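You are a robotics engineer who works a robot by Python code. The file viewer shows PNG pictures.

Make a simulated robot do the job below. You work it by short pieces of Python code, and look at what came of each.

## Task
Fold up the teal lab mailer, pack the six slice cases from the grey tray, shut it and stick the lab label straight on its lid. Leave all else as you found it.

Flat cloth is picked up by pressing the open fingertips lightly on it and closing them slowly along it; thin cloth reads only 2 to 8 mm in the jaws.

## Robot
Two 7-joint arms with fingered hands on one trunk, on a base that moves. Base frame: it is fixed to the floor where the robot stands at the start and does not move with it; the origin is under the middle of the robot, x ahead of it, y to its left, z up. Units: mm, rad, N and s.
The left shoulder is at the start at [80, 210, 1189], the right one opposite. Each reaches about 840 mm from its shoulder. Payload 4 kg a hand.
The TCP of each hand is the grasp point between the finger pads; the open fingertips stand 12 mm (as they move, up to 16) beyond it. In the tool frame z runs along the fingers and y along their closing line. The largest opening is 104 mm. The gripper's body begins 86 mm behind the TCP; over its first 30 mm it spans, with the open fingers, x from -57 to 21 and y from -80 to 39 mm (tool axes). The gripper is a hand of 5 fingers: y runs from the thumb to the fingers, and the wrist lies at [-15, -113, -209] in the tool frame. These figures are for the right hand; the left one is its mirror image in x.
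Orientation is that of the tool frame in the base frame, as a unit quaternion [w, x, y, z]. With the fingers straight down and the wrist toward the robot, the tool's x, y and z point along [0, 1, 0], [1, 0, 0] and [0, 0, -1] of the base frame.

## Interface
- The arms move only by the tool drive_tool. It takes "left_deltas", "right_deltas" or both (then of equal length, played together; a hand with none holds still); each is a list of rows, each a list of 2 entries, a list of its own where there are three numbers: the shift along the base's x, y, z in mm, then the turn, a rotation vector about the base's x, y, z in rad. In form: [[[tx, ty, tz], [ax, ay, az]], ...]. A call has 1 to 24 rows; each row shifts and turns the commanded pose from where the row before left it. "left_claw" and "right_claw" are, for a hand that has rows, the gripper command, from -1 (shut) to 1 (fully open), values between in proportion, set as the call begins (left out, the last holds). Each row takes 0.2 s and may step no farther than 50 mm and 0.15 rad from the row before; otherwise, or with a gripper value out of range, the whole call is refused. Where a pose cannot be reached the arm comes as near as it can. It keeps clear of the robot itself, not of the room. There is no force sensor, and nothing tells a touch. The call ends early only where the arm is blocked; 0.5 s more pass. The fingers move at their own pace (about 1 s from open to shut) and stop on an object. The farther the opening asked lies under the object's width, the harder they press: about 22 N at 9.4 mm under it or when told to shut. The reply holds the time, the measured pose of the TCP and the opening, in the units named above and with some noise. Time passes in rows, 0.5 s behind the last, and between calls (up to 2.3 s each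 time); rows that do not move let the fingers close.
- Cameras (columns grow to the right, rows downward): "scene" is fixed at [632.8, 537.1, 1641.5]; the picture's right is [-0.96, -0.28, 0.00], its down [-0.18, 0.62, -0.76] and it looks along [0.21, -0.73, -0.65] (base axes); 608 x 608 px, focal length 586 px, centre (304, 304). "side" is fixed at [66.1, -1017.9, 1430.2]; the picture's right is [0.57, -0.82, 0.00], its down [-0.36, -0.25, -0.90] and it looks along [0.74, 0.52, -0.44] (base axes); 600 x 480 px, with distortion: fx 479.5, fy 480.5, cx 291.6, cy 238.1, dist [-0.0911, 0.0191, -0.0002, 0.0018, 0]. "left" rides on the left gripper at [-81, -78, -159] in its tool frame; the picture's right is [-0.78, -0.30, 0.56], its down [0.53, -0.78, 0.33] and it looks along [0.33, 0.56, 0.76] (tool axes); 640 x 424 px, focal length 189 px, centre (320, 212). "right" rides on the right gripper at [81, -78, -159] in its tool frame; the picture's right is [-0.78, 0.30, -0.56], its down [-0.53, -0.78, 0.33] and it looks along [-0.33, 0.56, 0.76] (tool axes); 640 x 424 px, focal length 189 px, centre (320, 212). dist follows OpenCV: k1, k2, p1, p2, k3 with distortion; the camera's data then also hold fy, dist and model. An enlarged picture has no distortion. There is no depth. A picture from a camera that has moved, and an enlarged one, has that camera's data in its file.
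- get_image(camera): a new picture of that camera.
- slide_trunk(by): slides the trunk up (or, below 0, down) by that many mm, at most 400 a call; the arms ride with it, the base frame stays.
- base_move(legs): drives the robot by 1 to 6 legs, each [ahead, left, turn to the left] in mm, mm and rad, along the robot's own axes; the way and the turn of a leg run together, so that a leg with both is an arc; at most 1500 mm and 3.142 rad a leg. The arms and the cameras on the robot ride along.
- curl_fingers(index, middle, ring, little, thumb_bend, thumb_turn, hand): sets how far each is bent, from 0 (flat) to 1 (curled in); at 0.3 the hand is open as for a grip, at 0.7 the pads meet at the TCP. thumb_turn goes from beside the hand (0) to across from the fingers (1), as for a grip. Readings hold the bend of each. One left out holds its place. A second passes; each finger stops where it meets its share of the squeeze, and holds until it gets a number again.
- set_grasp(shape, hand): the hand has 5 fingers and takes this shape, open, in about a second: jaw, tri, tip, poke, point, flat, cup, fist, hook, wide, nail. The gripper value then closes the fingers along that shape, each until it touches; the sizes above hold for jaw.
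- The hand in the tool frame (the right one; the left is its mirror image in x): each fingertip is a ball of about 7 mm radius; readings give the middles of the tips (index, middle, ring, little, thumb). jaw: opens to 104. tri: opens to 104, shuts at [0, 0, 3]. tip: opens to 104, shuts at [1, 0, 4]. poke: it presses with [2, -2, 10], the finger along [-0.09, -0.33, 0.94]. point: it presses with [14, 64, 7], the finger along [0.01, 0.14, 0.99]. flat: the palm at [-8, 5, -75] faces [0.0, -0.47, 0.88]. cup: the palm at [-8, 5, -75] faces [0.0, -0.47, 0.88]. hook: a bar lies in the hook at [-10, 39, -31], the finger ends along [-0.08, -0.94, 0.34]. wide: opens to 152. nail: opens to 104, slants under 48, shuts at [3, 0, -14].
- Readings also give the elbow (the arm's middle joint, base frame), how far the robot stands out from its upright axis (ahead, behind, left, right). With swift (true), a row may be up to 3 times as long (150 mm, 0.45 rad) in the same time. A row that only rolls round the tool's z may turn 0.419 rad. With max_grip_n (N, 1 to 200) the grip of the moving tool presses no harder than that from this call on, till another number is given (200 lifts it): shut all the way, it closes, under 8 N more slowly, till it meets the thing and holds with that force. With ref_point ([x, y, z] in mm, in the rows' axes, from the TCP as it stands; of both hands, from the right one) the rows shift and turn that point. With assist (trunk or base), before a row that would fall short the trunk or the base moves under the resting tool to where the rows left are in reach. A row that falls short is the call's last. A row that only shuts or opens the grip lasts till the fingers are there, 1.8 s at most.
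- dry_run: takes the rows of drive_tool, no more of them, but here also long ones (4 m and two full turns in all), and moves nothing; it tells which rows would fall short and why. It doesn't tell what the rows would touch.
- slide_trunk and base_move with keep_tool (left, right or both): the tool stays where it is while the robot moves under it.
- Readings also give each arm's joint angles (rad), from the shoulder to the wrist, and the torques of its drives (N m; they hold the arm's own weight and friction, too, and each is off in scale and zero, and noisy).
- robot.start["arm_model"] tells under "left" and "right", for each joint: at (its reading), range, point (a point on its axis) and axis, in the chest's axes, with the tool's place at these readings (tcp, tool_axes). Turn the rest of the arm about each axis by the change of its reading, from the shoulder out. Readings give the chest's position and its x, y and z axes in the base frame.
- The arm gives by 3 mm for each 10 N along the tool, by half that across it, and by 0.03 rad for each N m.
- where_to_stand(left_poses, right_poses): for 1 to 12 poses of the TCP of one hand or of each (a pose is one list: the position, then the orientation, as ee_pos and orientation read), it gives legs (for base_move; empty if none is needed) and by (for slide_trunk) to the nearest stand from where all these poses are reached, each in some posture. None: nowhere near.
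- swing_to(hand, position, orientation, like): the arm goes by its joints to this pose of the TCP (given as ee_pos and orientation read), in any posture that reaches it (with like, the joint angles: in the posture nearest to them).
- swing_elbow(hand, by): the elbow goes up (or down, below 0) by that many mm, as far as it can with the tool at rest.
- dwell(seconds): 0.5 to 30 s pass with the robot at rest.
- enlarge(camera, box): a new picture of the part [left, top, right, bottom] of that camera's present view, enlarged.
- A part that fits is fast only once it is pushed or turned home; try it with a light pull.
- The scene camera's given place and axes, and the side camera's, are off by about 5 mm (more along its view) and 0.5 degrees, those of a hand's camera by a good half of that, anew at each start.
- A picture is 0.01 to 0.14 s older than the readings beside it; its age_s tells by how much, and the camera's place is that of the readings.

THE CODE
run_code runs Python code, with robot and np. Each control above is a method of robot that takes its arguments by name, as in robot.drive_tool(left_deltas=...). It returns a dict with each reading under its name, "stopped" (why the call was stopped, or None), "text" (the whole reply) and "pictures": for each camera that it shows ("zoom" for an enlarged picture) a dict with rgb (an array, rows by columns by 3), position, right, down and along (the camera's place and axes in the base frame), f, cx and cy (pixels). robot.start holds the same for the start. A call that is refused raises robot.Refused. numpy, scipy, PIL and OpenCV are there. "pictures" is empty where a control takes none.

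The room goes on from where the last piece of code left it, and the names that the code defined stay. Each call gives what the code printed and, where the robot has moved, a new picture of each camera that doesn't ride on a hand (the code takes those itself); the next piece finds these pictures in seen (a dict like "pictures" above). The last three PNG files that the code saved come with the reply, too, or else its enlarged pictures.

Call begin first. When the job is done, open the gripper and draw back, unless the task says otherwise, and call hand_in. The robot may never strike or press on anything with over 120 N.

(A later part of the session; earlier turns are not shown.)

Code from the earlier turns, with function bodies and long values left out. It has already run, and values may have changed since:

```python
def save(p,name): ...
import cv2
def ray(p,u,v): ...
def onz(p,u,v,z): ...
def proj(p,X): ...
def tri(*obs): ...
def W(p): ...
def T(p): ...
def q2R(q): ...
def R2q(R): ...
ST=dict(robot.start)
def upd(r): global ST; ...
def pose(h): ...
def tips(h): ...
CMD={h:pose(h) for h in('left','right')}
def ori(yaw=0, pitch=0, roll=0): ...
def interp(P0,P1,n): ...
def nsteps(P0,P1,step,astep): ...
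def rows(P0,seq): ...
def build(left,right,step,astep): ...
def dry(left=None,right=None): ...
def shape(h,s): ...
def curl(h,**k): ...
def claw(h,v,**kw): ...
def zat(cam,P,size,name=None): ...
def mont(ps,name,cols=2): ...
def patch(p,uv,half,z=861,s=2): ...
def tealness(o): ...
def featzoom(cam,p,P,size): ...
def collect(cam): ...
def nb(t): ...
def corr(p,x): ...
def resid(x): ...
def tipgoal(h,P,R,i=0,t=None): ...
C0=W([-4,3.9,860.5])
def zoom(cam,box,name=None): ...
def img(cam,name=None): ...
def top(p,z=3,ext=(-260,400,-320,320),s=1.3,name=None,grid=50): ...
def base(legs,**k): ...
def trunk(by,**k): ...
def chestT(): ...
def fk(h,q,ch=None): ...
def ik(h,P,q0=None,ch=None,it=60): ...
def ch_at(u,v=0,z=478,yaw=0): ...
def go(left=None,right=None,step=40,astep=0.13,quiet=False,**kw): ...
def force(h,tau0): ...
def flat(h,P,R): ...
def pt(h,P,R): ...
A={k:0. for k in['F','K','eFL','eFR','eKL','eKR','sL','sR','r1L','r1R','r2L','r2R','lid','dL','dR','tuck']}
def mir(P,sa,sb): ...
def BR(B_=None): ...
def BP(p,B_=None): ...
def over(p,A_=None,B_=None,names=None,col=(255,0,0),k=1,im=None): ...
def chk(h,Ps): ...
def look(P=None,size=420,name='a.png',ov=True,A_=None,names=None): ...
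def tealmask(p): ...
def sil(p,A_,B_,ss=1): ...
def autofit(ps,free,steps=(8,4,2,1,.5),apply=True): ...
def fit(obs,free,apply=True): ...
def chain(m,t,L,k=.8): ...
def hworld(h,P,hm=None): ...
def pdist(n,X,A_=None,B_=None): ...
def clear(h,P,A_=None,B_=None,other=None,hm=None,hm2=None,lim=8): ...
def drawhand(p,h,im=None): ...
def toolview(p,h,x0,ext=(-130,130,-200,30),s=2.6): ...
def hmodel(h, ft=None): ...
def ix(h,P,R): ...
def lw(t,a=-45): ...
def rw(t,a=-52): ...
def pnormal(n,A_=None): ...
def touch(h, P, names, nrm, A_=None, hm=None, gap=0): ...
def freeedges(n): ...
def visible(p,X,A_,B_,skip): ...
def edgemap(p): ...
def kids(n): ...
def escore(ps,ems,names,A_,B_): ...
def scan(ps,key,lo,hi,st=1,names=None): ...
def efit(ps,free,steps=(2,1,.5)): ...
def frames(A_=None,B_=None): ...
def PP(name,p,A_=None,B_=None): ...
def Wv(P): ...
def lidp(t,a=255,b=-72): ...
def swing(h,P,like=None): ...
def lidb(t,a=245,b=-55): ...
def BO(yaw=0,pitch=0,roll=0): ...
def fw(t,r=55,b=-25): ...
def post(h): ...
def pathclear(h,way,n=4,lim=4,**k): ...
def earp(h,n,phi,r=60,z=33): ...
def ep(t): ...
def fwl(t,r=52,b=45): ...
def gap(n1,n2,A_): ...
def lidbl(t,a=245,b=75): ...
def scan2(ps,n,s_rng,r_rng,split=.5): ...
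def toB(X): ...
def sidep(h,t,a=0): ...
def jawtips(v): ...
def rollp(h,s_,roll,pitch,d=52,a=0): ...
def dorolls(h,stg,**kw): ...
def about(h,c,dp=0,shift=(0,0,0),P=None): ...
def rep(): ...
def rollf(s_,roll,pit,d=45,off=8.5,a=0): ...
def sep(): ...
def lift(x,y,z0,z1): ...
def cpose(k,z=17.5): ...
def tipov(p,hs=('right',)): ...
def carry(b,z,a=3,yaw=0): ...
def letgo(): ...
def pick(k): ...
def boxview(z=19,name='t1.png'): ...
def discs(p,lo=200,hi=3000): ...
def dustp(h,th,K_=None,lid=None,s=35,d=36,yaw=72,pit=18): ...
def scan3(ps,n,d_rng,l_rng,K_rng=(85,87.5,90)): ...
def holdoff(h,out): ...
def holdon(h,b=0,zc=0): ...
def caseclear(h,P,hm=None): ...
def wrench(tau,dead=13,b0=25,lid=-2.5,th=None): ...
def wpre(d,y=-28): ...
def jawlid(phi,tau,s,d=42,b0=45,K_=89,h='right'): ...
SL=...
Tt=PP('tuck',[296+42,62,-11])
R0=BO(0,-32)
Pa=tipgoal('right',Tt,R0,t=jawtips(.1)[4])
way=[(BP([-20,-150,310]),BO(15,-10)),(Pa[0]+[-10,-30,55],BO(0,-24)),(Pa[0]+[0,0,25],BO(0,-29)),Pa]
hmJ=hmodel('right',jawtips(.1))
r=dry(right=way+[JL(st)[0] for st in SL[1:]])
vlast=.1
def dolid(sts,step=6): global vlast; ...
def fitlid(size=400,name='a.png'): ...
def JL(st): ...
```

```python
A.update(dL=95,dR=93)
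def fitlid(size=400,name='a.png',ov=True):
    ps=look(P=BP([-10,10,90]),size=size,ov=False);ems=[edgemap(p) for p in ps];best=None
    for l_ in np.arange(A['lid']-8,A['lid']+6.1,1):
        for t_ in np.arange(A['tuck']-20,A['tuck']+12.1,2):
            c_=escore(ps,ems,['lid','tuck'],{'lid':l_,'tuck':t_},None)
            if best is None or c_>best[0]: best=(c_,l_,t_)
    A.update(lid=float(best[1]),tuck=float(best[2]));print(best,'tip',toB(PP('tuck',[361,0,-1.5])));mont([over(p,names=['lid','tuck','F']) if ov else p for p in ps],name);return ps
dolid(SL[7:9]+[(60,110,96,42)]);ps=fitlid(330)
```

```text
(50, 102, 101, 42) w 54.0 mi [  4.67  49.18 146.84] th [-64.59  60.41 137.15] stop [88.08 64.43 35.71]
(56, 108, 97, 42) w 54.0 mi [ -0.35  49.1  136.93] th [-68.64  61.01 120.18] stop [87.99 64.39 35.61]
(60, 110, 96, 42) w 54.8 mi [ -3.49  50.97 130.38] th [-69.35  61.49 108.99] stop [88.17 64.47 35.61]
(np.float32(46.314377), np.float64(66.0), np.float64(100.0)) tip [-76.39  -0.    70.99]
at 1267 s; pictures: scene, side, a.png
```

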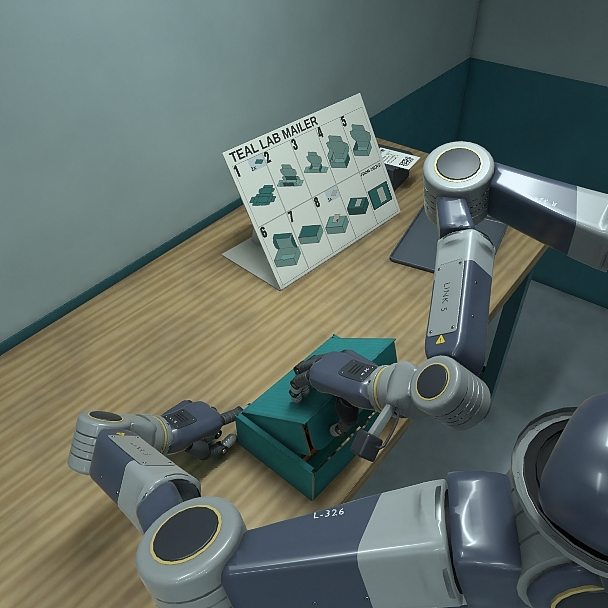

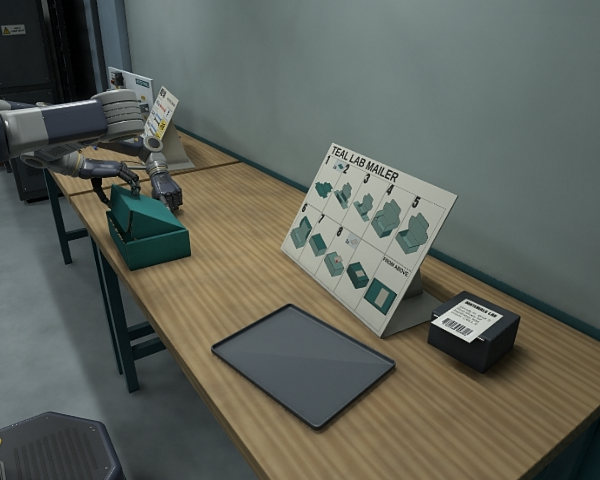

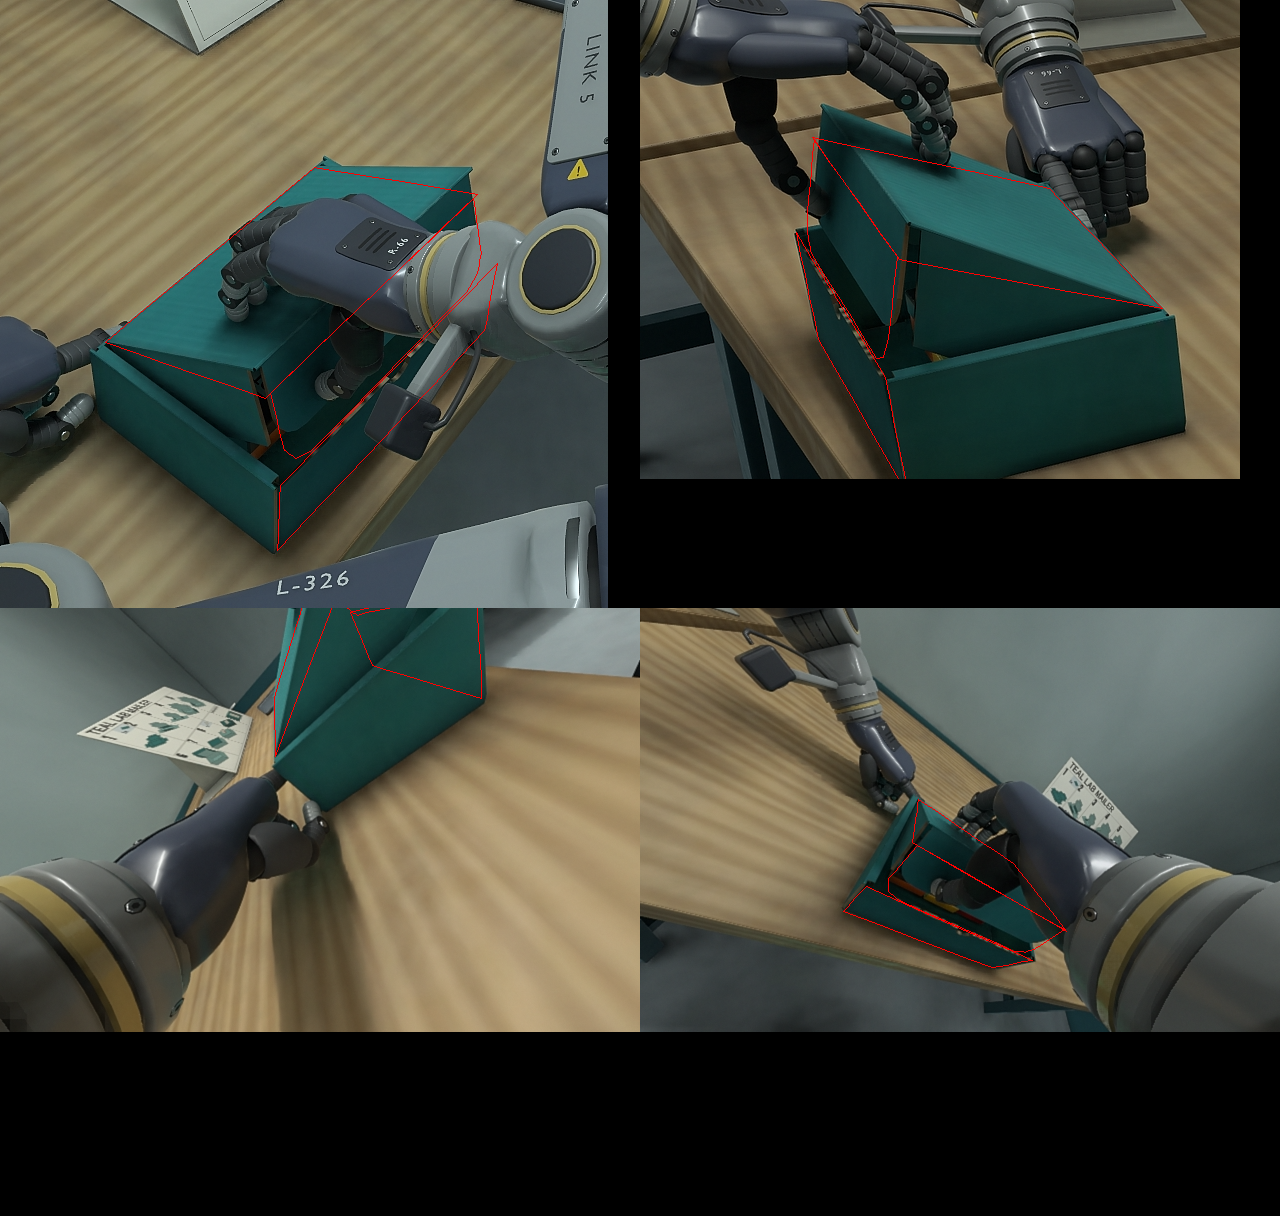

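```python
ems=[edgemap(p) for p in ps];best=None
for l_ in np.arange(54,62,.5):
    c_=escore(ps,ems,['lid'],{'lid':l_},None)
    if best is None or c_>best[0]: best=(c_,l_)
A['lid']=float(best[1]);A['tuck']=108.;efit(ps,['u','v','yaw']);print(best,[(t_,round(float(escore(ps,ems,['tuck'],{'tuck':t_},None)))) for t_ in range(98,118,2)])
print('tip',toB(PP('tuck',[361,0,-1.5])))
pz=zat('side',BP([-65,-60,100]),170);pz2=zat('scene',BP([-65,90,100]),170)
mont([over(p,names=['lid','tuck','F']) for p in (pz,pz2)]+[pz,pz2],'a.png')
```

```text
{'u': -109.0, 'v': -18.0, 'yaw': -3.6} 120
(0, np.float64(54.0)) [(98, 16), (100, 15), (102, 13), (104, 10), (106, 8), (108, 6), (110, 6), (112, 8), (114, 8), (116, 9)]
tip [-65.25   0.    99.14]
at 1267 s; pictures: a.png
```

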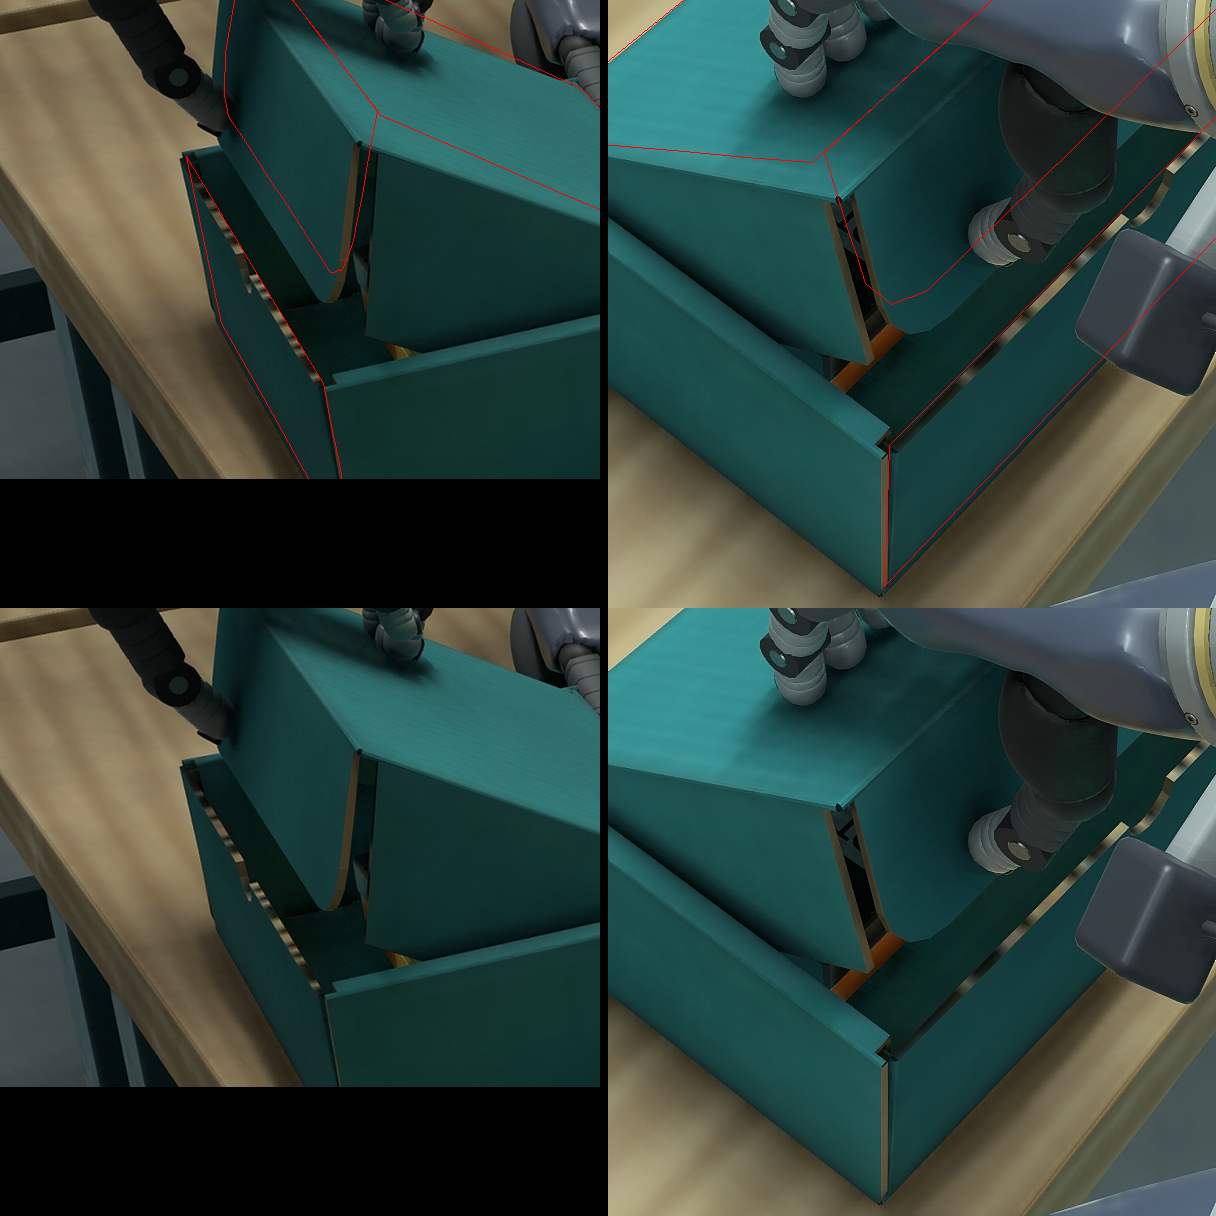

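```python
dolid([(63,110,95,42),(66.5,109,95,41),(70,108,95,39)])
pz=zat('side',BP([-65,-60,90]),190);pz2=zat('scene',BP([-65,90,90]),190)
mont([over(p,names=['lid','tuck','F']) for p in (pz,pz2)]+[pz,pz2],'a.png')
```

```text
(63, 110, 95, 42) w 54.3 mi [ -4.54  51.76 126.72] th [-69.54  61.99 102.04] stop [86.52 65.14 38.84]
(66.5, 109, 95, 41) w 53.6 mi [ -8.81  49.53 121.87] th [-72.51  60.37  94.49] stop [86.28 64.81 39.14]
(70, 108, 95, 39) w 56.4 mi [ -9.85  49.85 116.05] th [-71.66  60.74  85.35] stop [87.59 66.1  35.45]
at 1270 s; pictures: scene, side, a.png
```

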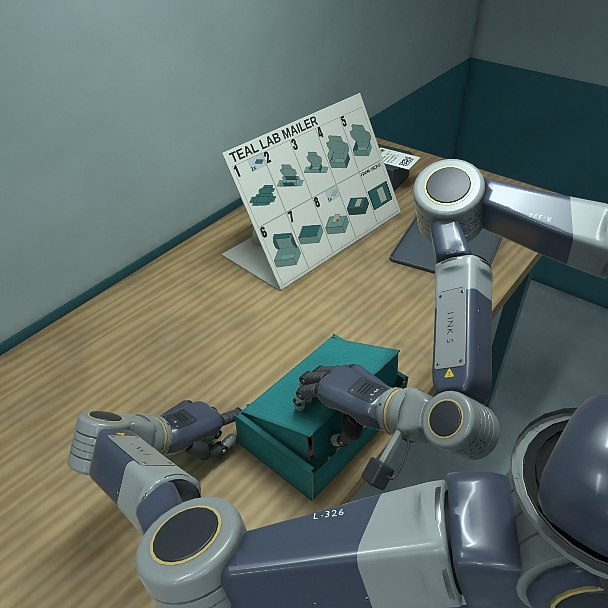

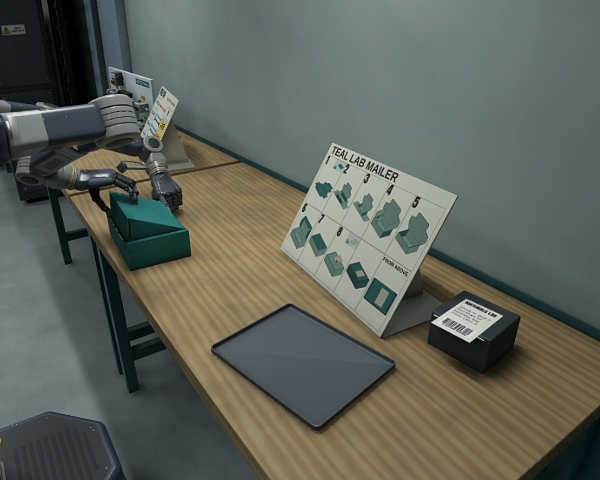

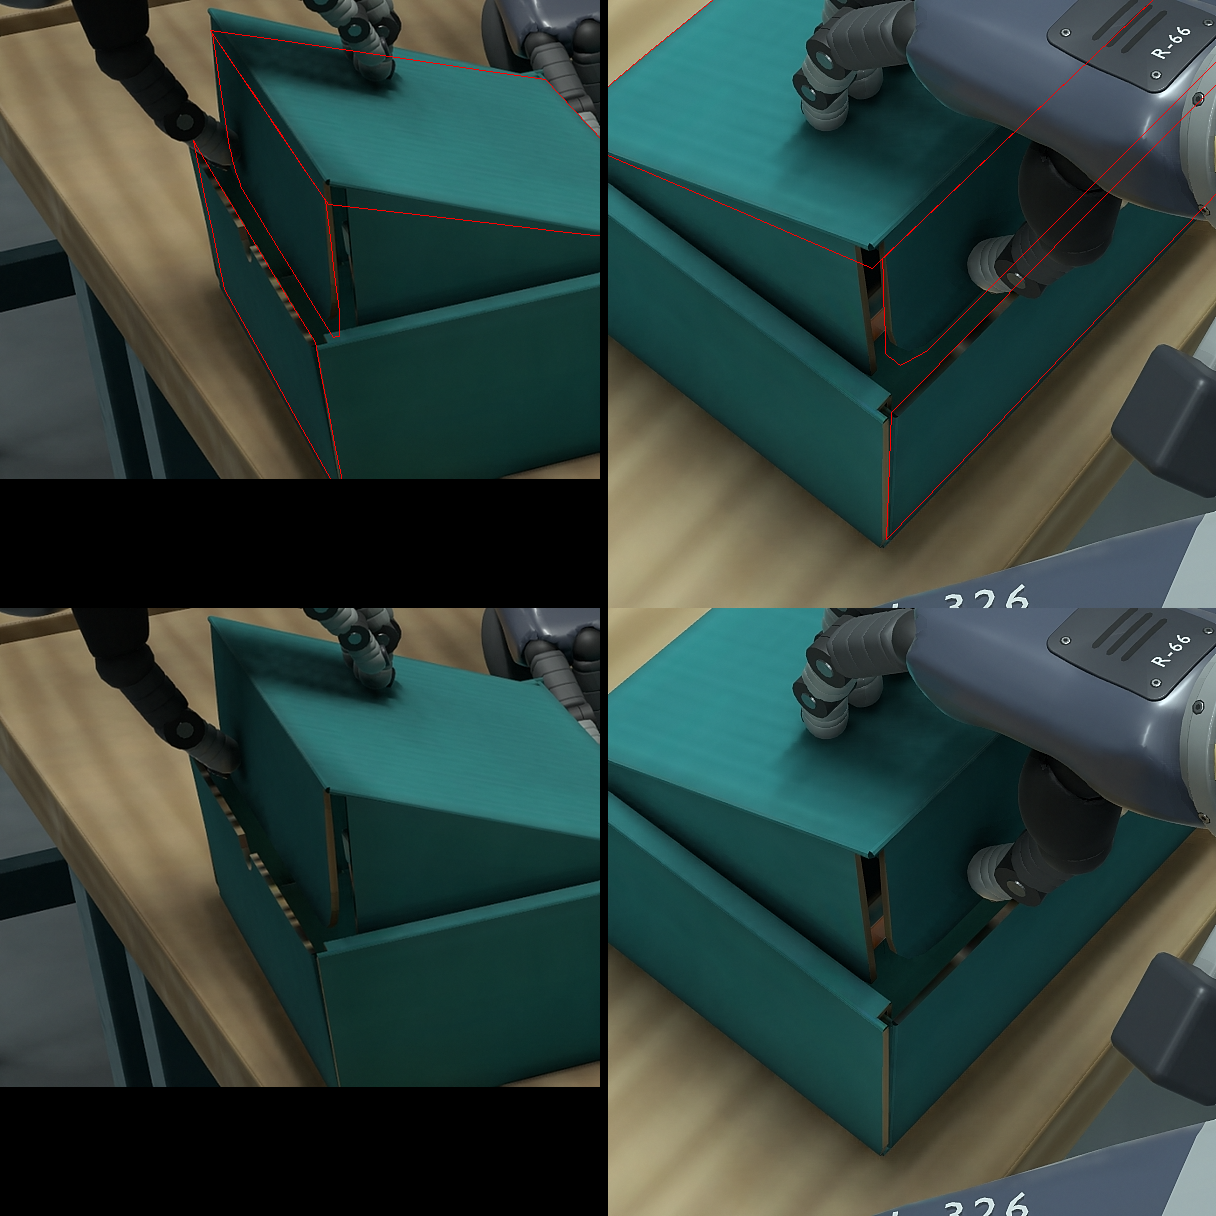

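```python
sts=[(73,106,96,32),(76,103,97,24),(79,99,98,17)]
for st in sts:
    P,v,A_,pit=JL(st);print(round(v,2),round(pit),clear('right',P,A_,hm=hmodel('right',jawtips(v)),lim=5))
dolid(sts,step=4)
pz=zat('side',BP([-65,-60,90]),190);pz2=zat('scene',BP([-65,90,90]),190)
mont([over(p,names=['lid','F']) for p in (pz,pz2)]+[pz,pz2],'a.png');post('right')
```

```text
-0.01 24 F:thT 3, lid:miT 0, tuck:thT -0
-0.06 20 F:thT 3, lid:miT -0, tuck:thT -0
-0.09 16 F:thT 3, lid:miT 0, tuck:thT -0
(73, 106, 96, 32) w 53.0 mi [-11.76  50.31 111.4 ] th [-75.85  60.89  84.11] stop [84.55 62.16 42.72]
(76, 103, 97, 24) w 49.7 mi [-14.12  51.14 107.49] th [-76.81  62.52  86.14] stop [87.45 67.48 36.57]
(79, 99, 98, 17) w 49.4 mi [-15.43  51.84 103.07] th [-79.    61.33  85.26] stop [86.4  66.59 36.47]
right [-0.152, 1.531, -1.953, 1.817, 0.632, -1.714, 2.154] elbow [-192.87 -210.03  374.  ] chest [-564.88  -22.66  376.2 ]
at 1272 s; pictures: scene, side, a.png
```

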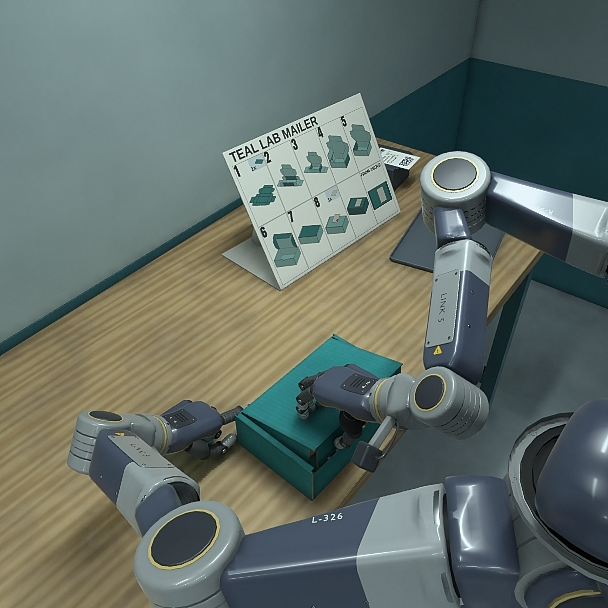

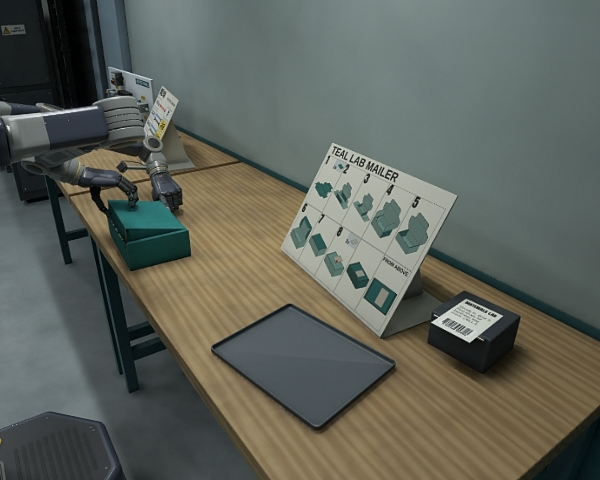

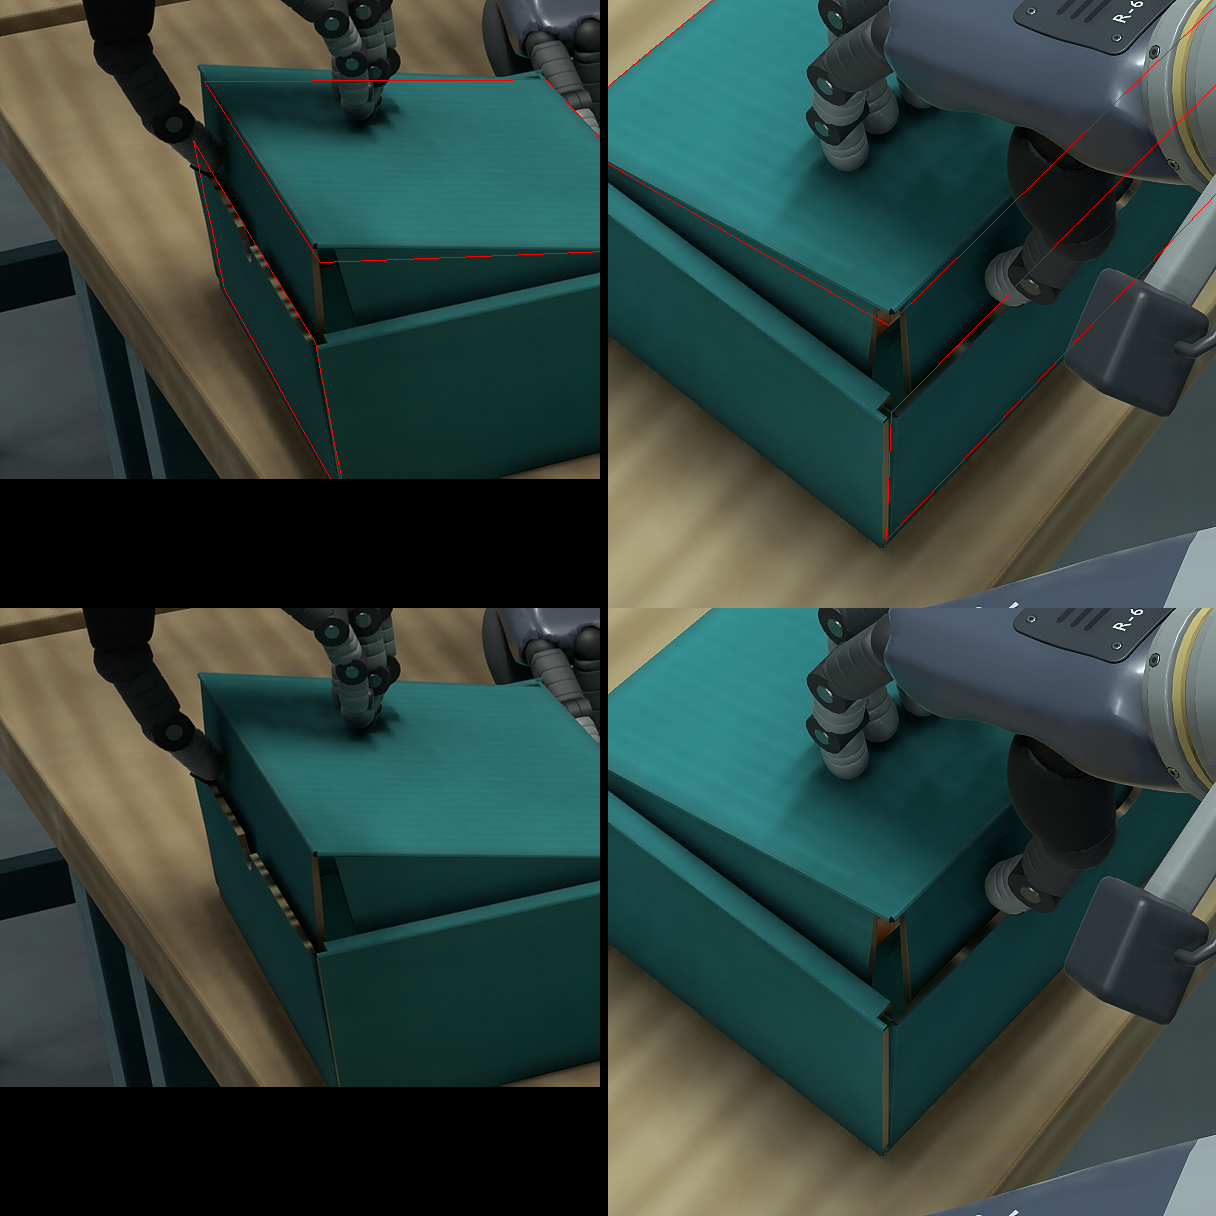

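```python
R=BO(0,12);tm=jawtips(.35)[1]
go(right=tipgoal('right',BP([-20,51,102]),R,t=tm),right_claw=.35,step=4,astep=.04,quiet=True);upd(robot.dwell(seconds=.5))
print(toB(tips('right'))[[1,4]]);tauR=np.array(ST['right_joint torques'])
for z in (96,90,85,82,79):
    go(right=tipgoal('right',BP([-24,51,z]),R,t=tm),step=3,quiet=True);print(z,toB(tips('right'))[[1,4]].ravel(),force('right',tauR).round(0))
A.update(lid=90,tuck=90,K=90)
pz=zat('side',BP([-45,-60,70]),230);pz2=zat('scene',BP([-45,90,70]),230)
mont([over(p,names=['lid','F']) for p in (pz,pz2)]+[pz,pz2],'a.png')
```

```text
[[ -19.1    51.25  103.76]
 [-102.93   61.46   85.82]]
96 [ -25.59   51.11   95.89 -107.65   61.63   78.29] [-2. -1. -0.]
90 [ -26.91   50.17   92.36 -108.99   60.68   74.84] [-2. -1.  0.]
85 [ -25.93   50.86   87.25 -108.39   61.06   69.64] [-2. -0. -1.]
82 [ -23.54   51.09   83.13 -107.78   61.89   65.24] [-2. -1. -0.]
79 [ -23.97   50.13   80.11 -108.15   61.16   62.07] [-1. -0. -2.]
at 1278 s; pictures: scene, side, a.png
```

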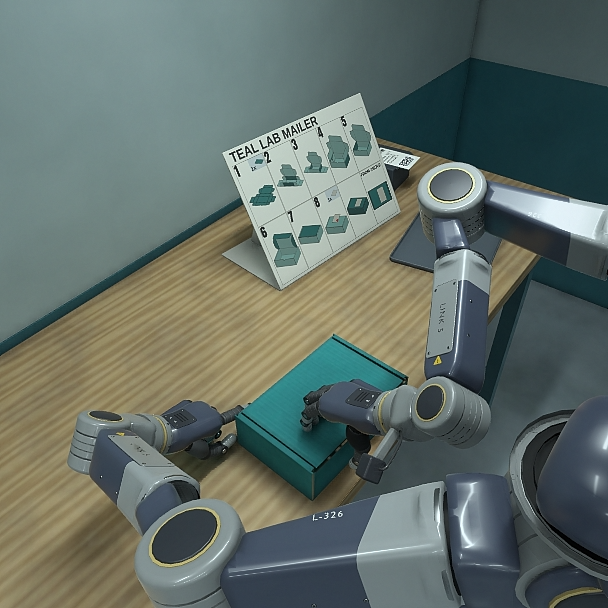

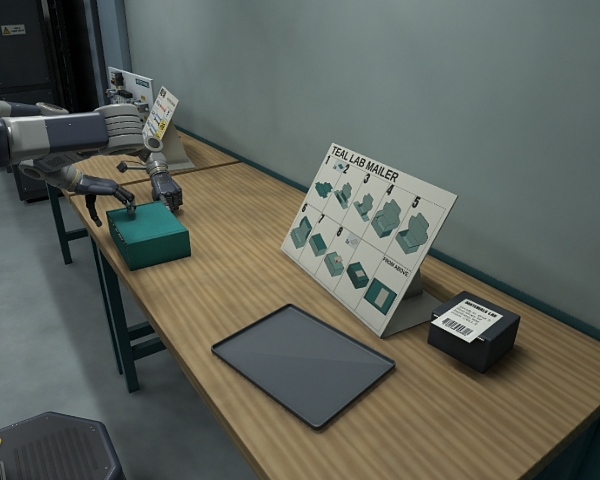

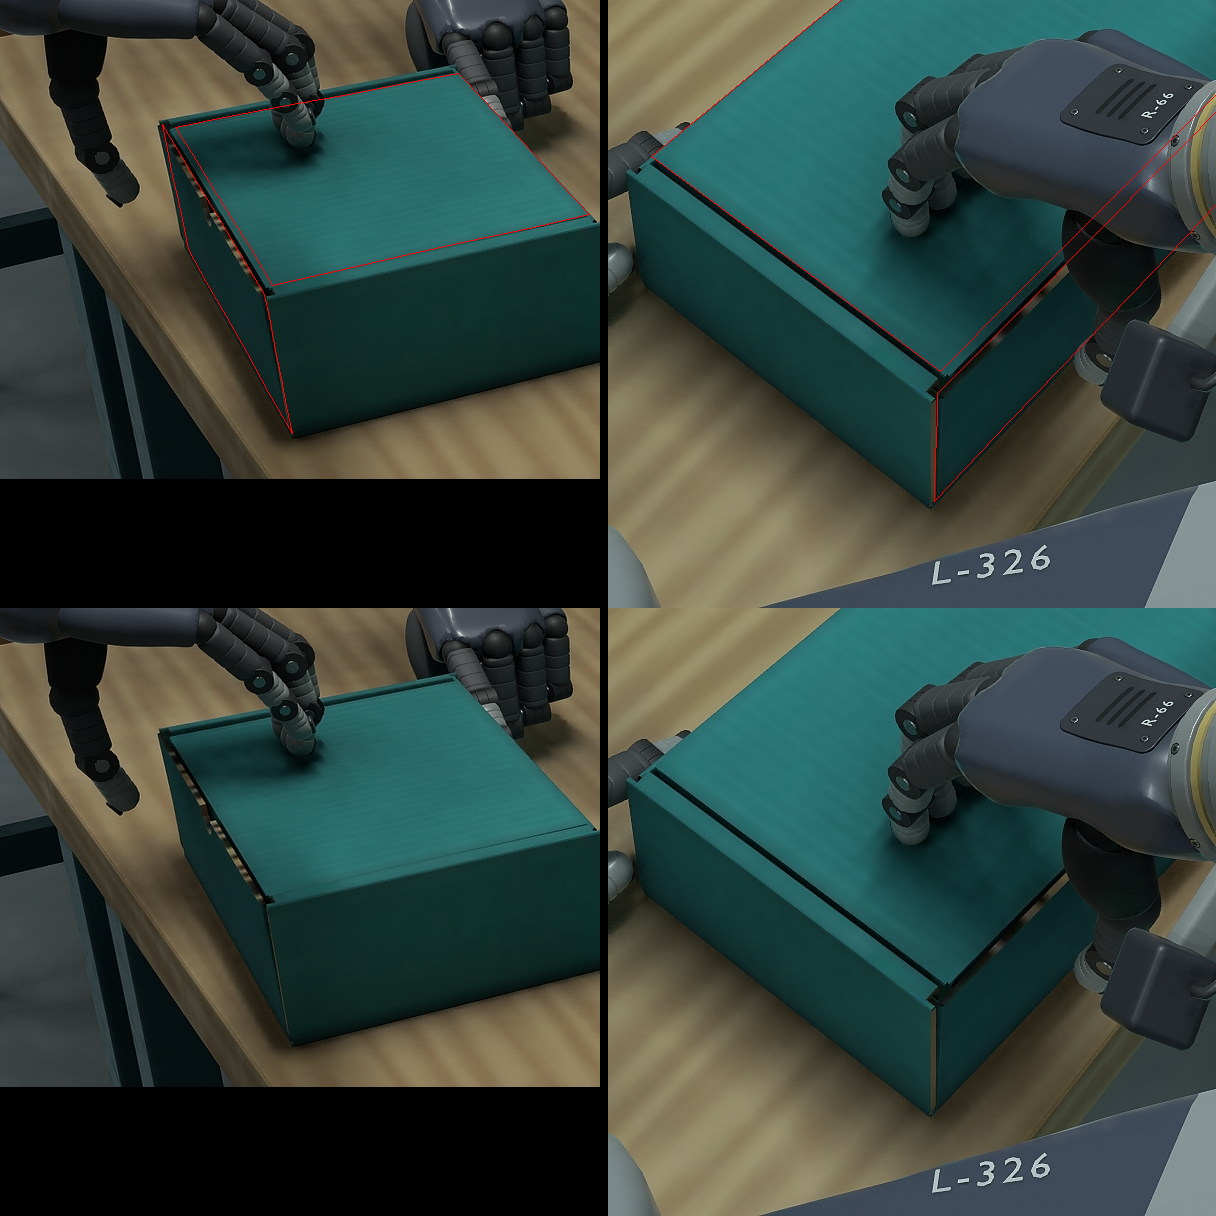

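```python
for z in (77,75):
    go(right=tipgoal('right',BP([-24,51,z]),R,t=tm),step=3,quiet=True);print(z,toB(tips('right'))[[1]].ravel(),force('right',tauR).round(0))
upd(robot.dwell(seconds=20))
go(right=tipgoal('right',BP([-24,51,100]),R,t=tm),step=4,quiet=True)
go(right=[(BP([-40,20,170]),BO(0,5)),(BP([-40,-260,220]),BO(20,0))],left=[(CMD['left'][0]+[10,20,0],None),(CMD['left'][0]+[0,110,40],None),(BP([-40,330,180]),BO(-50,10))],step=30,quiet=True)
upd(robot.dwell(seconds=3))
ps=look(size=330,ov=False);efit(ps,['u','v','yaw'])
pz=zat('side',BP([-45,-60,70]),230);pz2=zat('scene',BP([-45,90,70]),230)
mont([over(p,names=['lid','F']) for p in (pz,pz2)]+[pz,pz2],'z.png');post('right')
```

```text
77 [-22.87  51.07  80.13] [-1. -1. -0.]
75 [-24.18  51.57  77.58] [0. 1. 0.]
{'u': -108.5, 'v': -18.5, 'yaw': -3.6} 159
right [1.478, 1.611, -1.368, 2.19, 1.438, -1.124, 0.483] elbow [-485.18 -536.62  389.8 ] chest [-567.22  -23.56  383.4 ]
at 1310 s; pictures: scene, side, a.png, z.png
```

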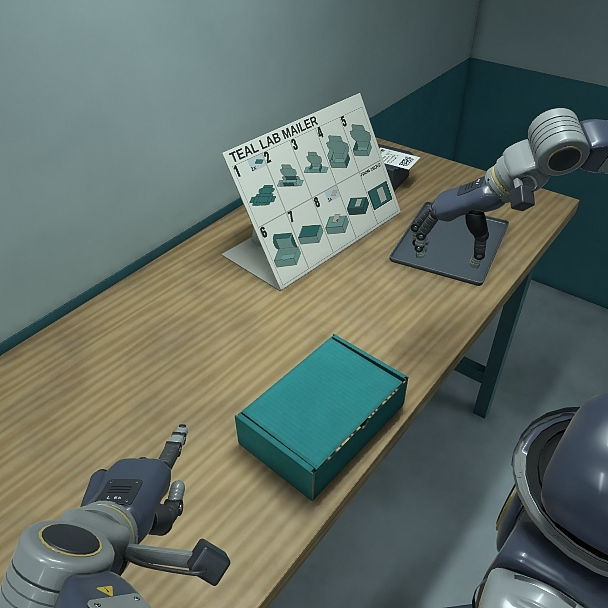

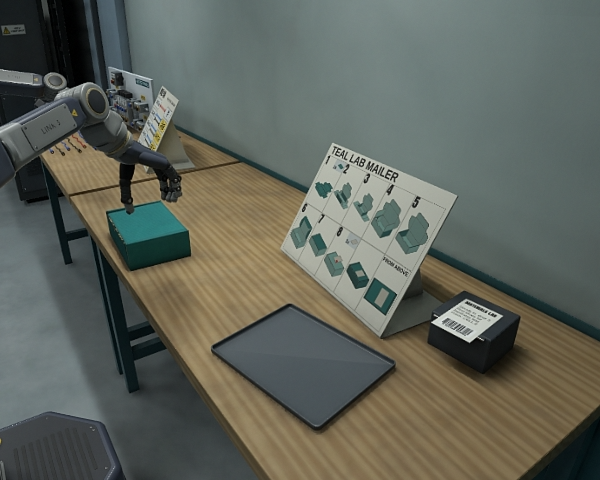

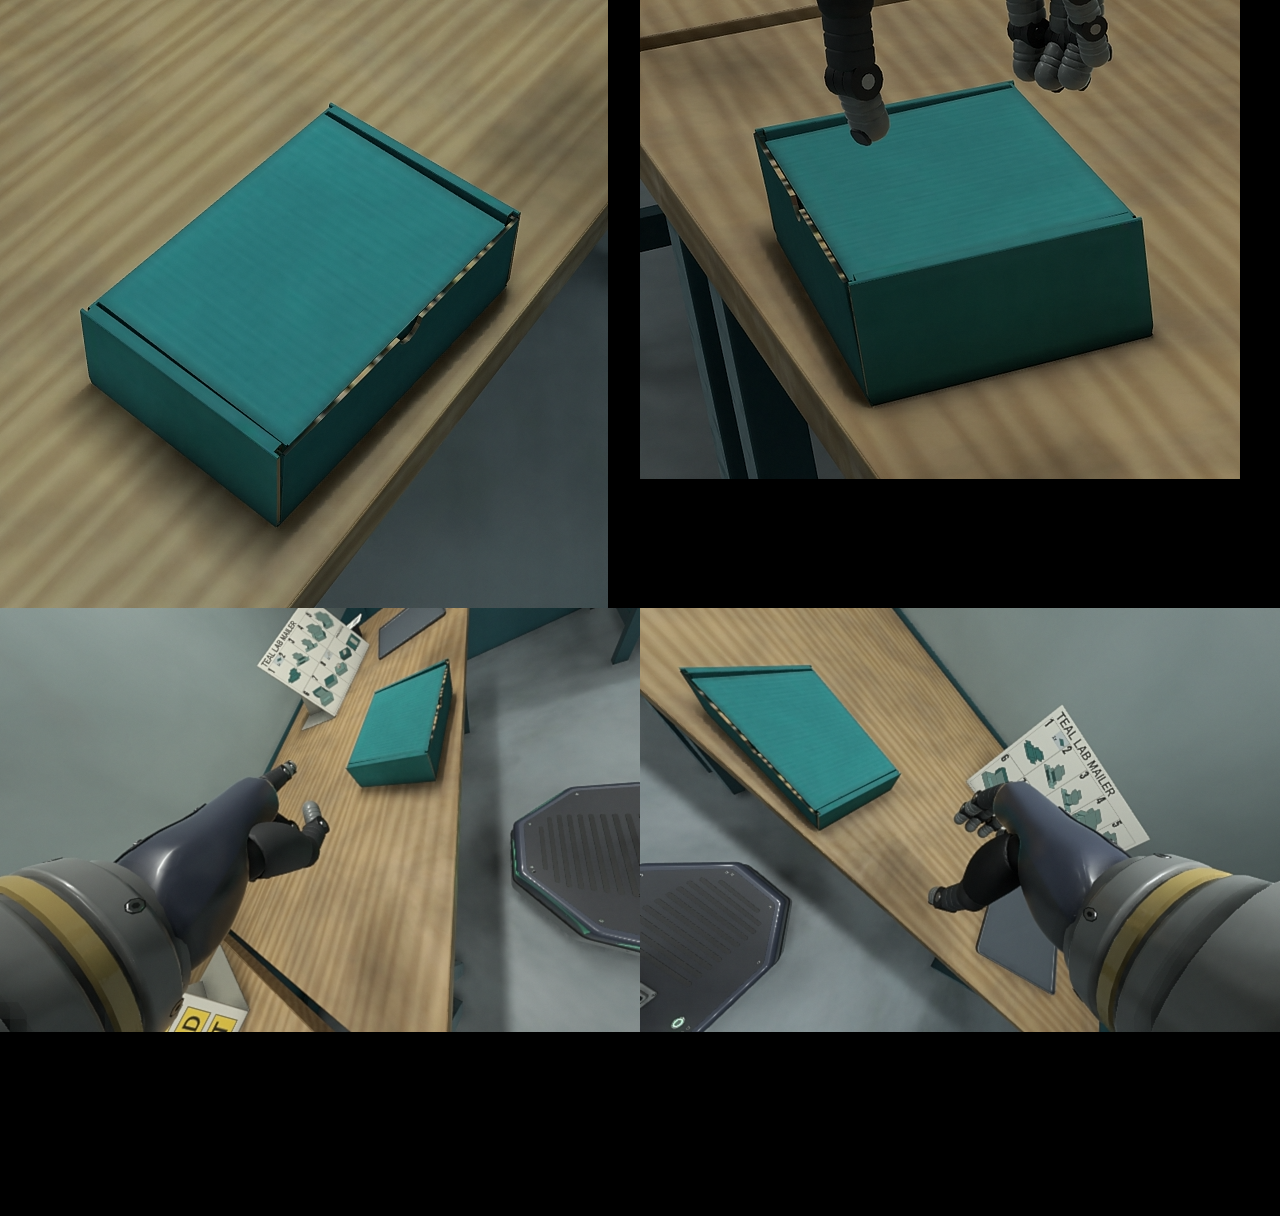

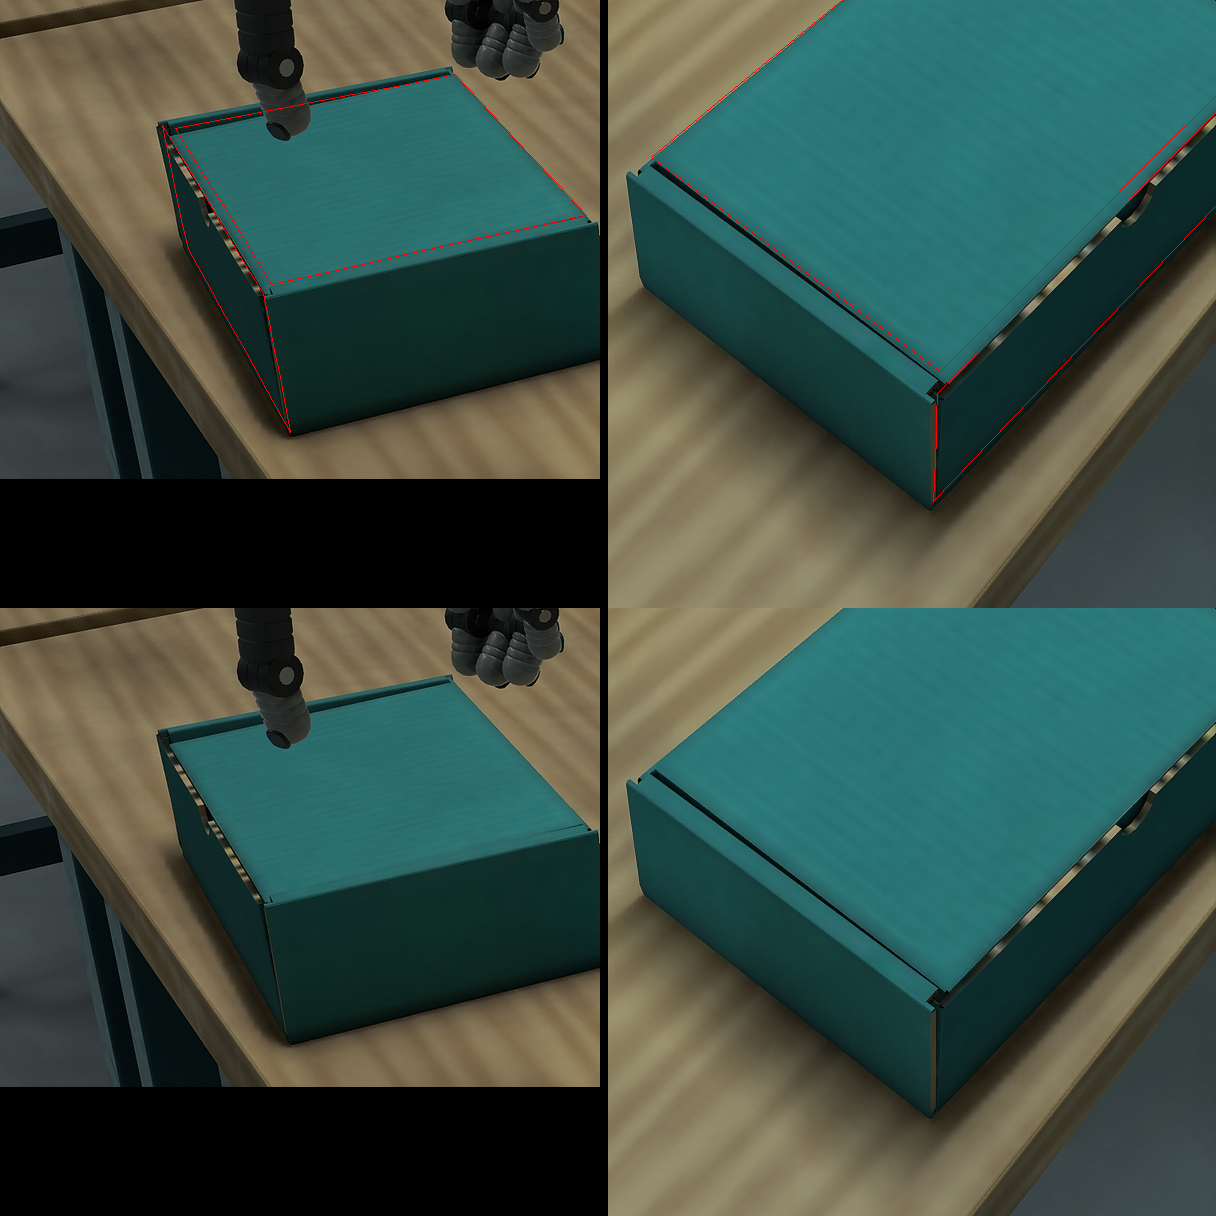

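```python
A['lid']=91.
ld=zoom('side',[415,278,535,374]);ls=zoom('scene',[352,120,442,210])
mont([ld,ls],'a.png')
pc=zoom('scene',[300,165,400,265],'z.png')
```

```text
at 1310 s; pictures: a.png, z.png
```

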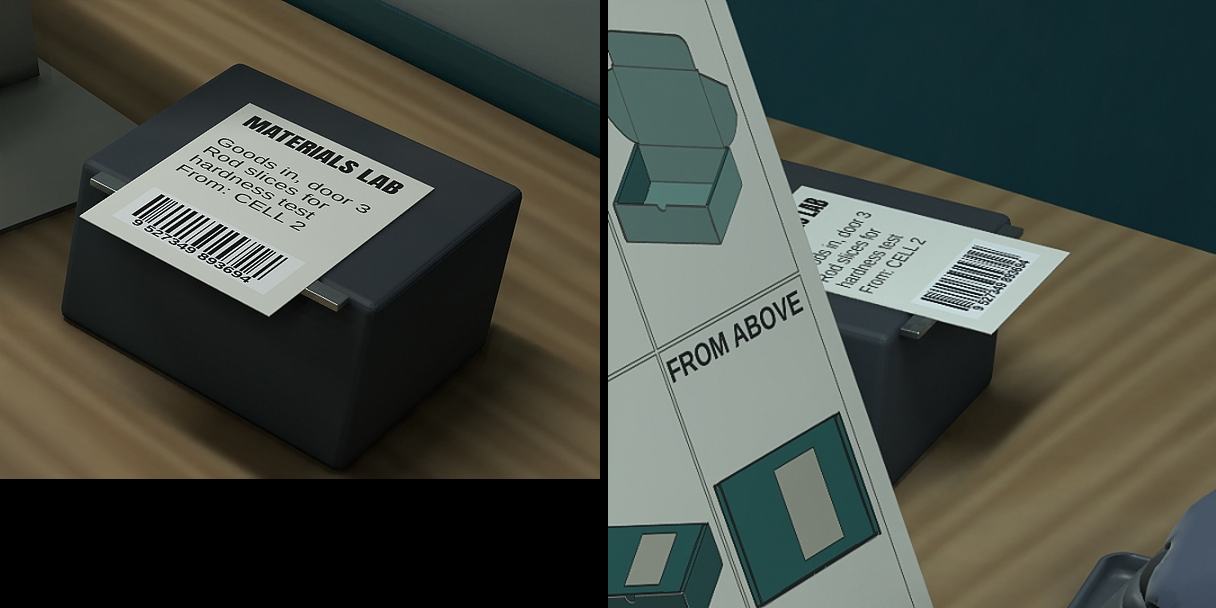

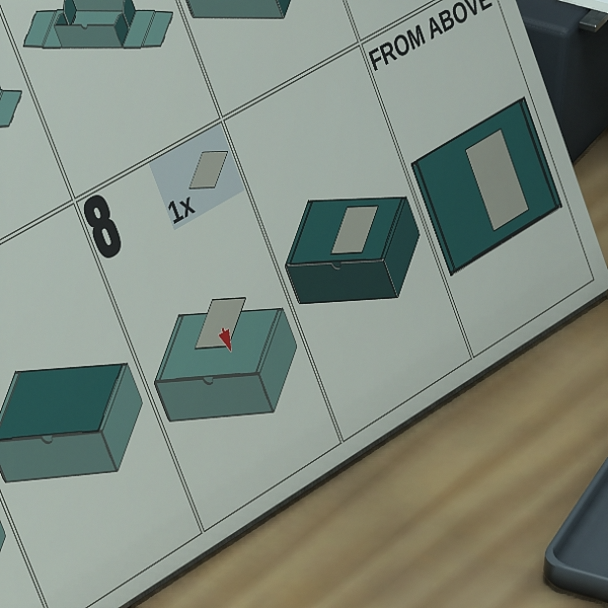

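```python
c1=zoom('scene',[362,175,398,216]);c2=zoom('side',[358,272,404,318])
mont([c1,c2],'a.png')
for n,a,b in (('FL',(80,218),(992-608,334)),('FR',(270,316),(1070-608,253)),('BR',(434,186),(803-608,186))):
    X,e=tri((ld,*a),(ls,*b));print(n,T(X),e)
for n,a,b in (('barL',(91,179),(901-608,328)),('barR',(337,305),(1025-608,229))):
    X,e=tri((ld,*a),(ls,*b));print(n,T(X),e)
print(c1['rgb'].shape,c2['rgb'].shape)
```

```text
FL [ 156.4  -745.13   76.6 ] [0.2, 0.2]
FR [ 165.35 -820.09   77.1 ] [0.0, 0.0]
BR [ 277.55 -806.28   77.7 ] [0.2, 0.2]
barL [ 184.16 -728.15   75.1 ] [2.5, 2.5]
barR [ 189.89 -828.78   76.4 ] [0.1, 0.1]
(608, 608, 3) (479, 600, 3)
at 1310 s; pictures: a.png
```

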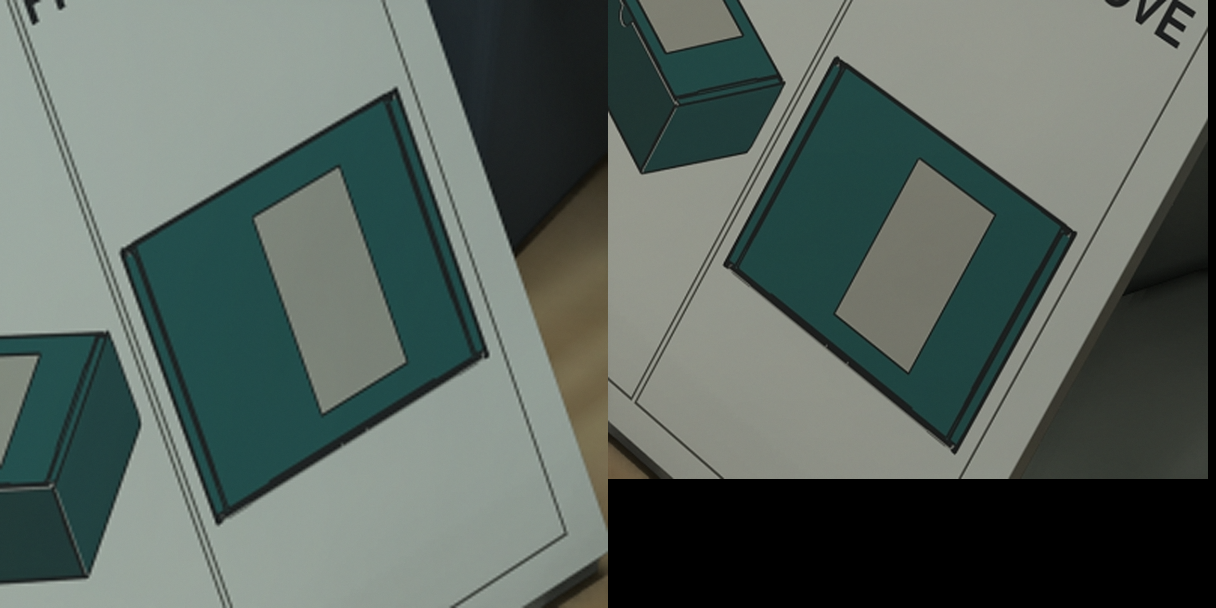

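```python
dst=np.float32([[78,119.5],[78,-119.5],[-78,-119.5],[-78,119.5]])
for box,lab in (([(122,250),(396,89),(488,355),(218,523)],[(253,218),(340,166),(407,362),(322,415)]),
                ([(837-608,57),(1076-608,234),(955-608,452),(724-608,265)],[(919-608,158),(995-608,214),(908-608,373),(835-608,314)])):
    H_=cv2.getPerspectiveTransform(np.float32(box),dst);L_=cv2.perspectiveTransform(np.float32([lab]),H_)[0];print(L_.round(1).tolist(),L_.mean(0))
zl=77.2
LC=np.array([T(onz(ld,*a,C0[2]+zl)) for a in ((80,218),(270,316),(434,186),(249,103))]);print(LC,LC.mean(0))
d=LC[2]+LC[3]-LC[0]-LC[1];e=LC[0]+LC[3]-LC[1]-LC[2];print(np.linalg.norm(d)/2,np.linalg.norm(e)/2,np.degrees(np.arctan2(d[1],d[0])),np.degrees(np.arctan2(-e[0],e[1])))
for z in (70,73,76):print(z,[T(onz(ld,*a,C0[2]+z)).round(0) for a in ((85,160),(372,307),(521,192),(240,64))])
print([T(onz(ld,*a,C0[2])).round(0) for a in ((63,320),(340,470),(489,343))])
t1=top(ld,z=zl,ext=(120,340,-900,-660),s=3,grid=20,name='t1.png')
```

```text
[[56.5, 18.299999237060547], [56.79999923706055, -58.29999923706055], [-57.099998474121094, -57.5], [-57.400001525878906, 18.100000381469727]] [ -0.3  -19.82]
[[57.099998474121094, 18.700000762939453], [57.599998474121094, -56.70000076293945], [-57.400001525878906, -57.20000076293945], [-57.099998474121094, 17.600000381469727]] [  0.06 -19.39]
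[[ 155.31 -745.81   77.2 ]
 [ 165.22 -820.16   77.2 ]
 [ 278.75 -805.73   77.2 ]
 [ 268.68 -731.45   77.2 ]] [ 216.99 -775.78   77.2 ]
114.35815767531102 74.9850584162443 7.231875275505811 7.653147529762837
70 [array([ 194., -715.,   70.]), array([ 207., -832.,   70.]), array([ 312., -821.,   70.]), array([ 300., -704.,   70.])]
73 [array([ 191., -718.,   73.]), array([ 203., -834.,   73.]), array([ 308., -823.,   73.]), array([ 296., -707.,   73.])]
76 [array([ 187., -721.,   76.]), array([ 200., -836.,   76.]), array([ 304., -825.,   76.]), array([ 291., -710.,   76.])]
[array([ 188., -721.,    0.]), array([ 205., -834.,    0.]), array([ 314., -823.,    0.])]
at 1310 s; pictures: t1.png
```

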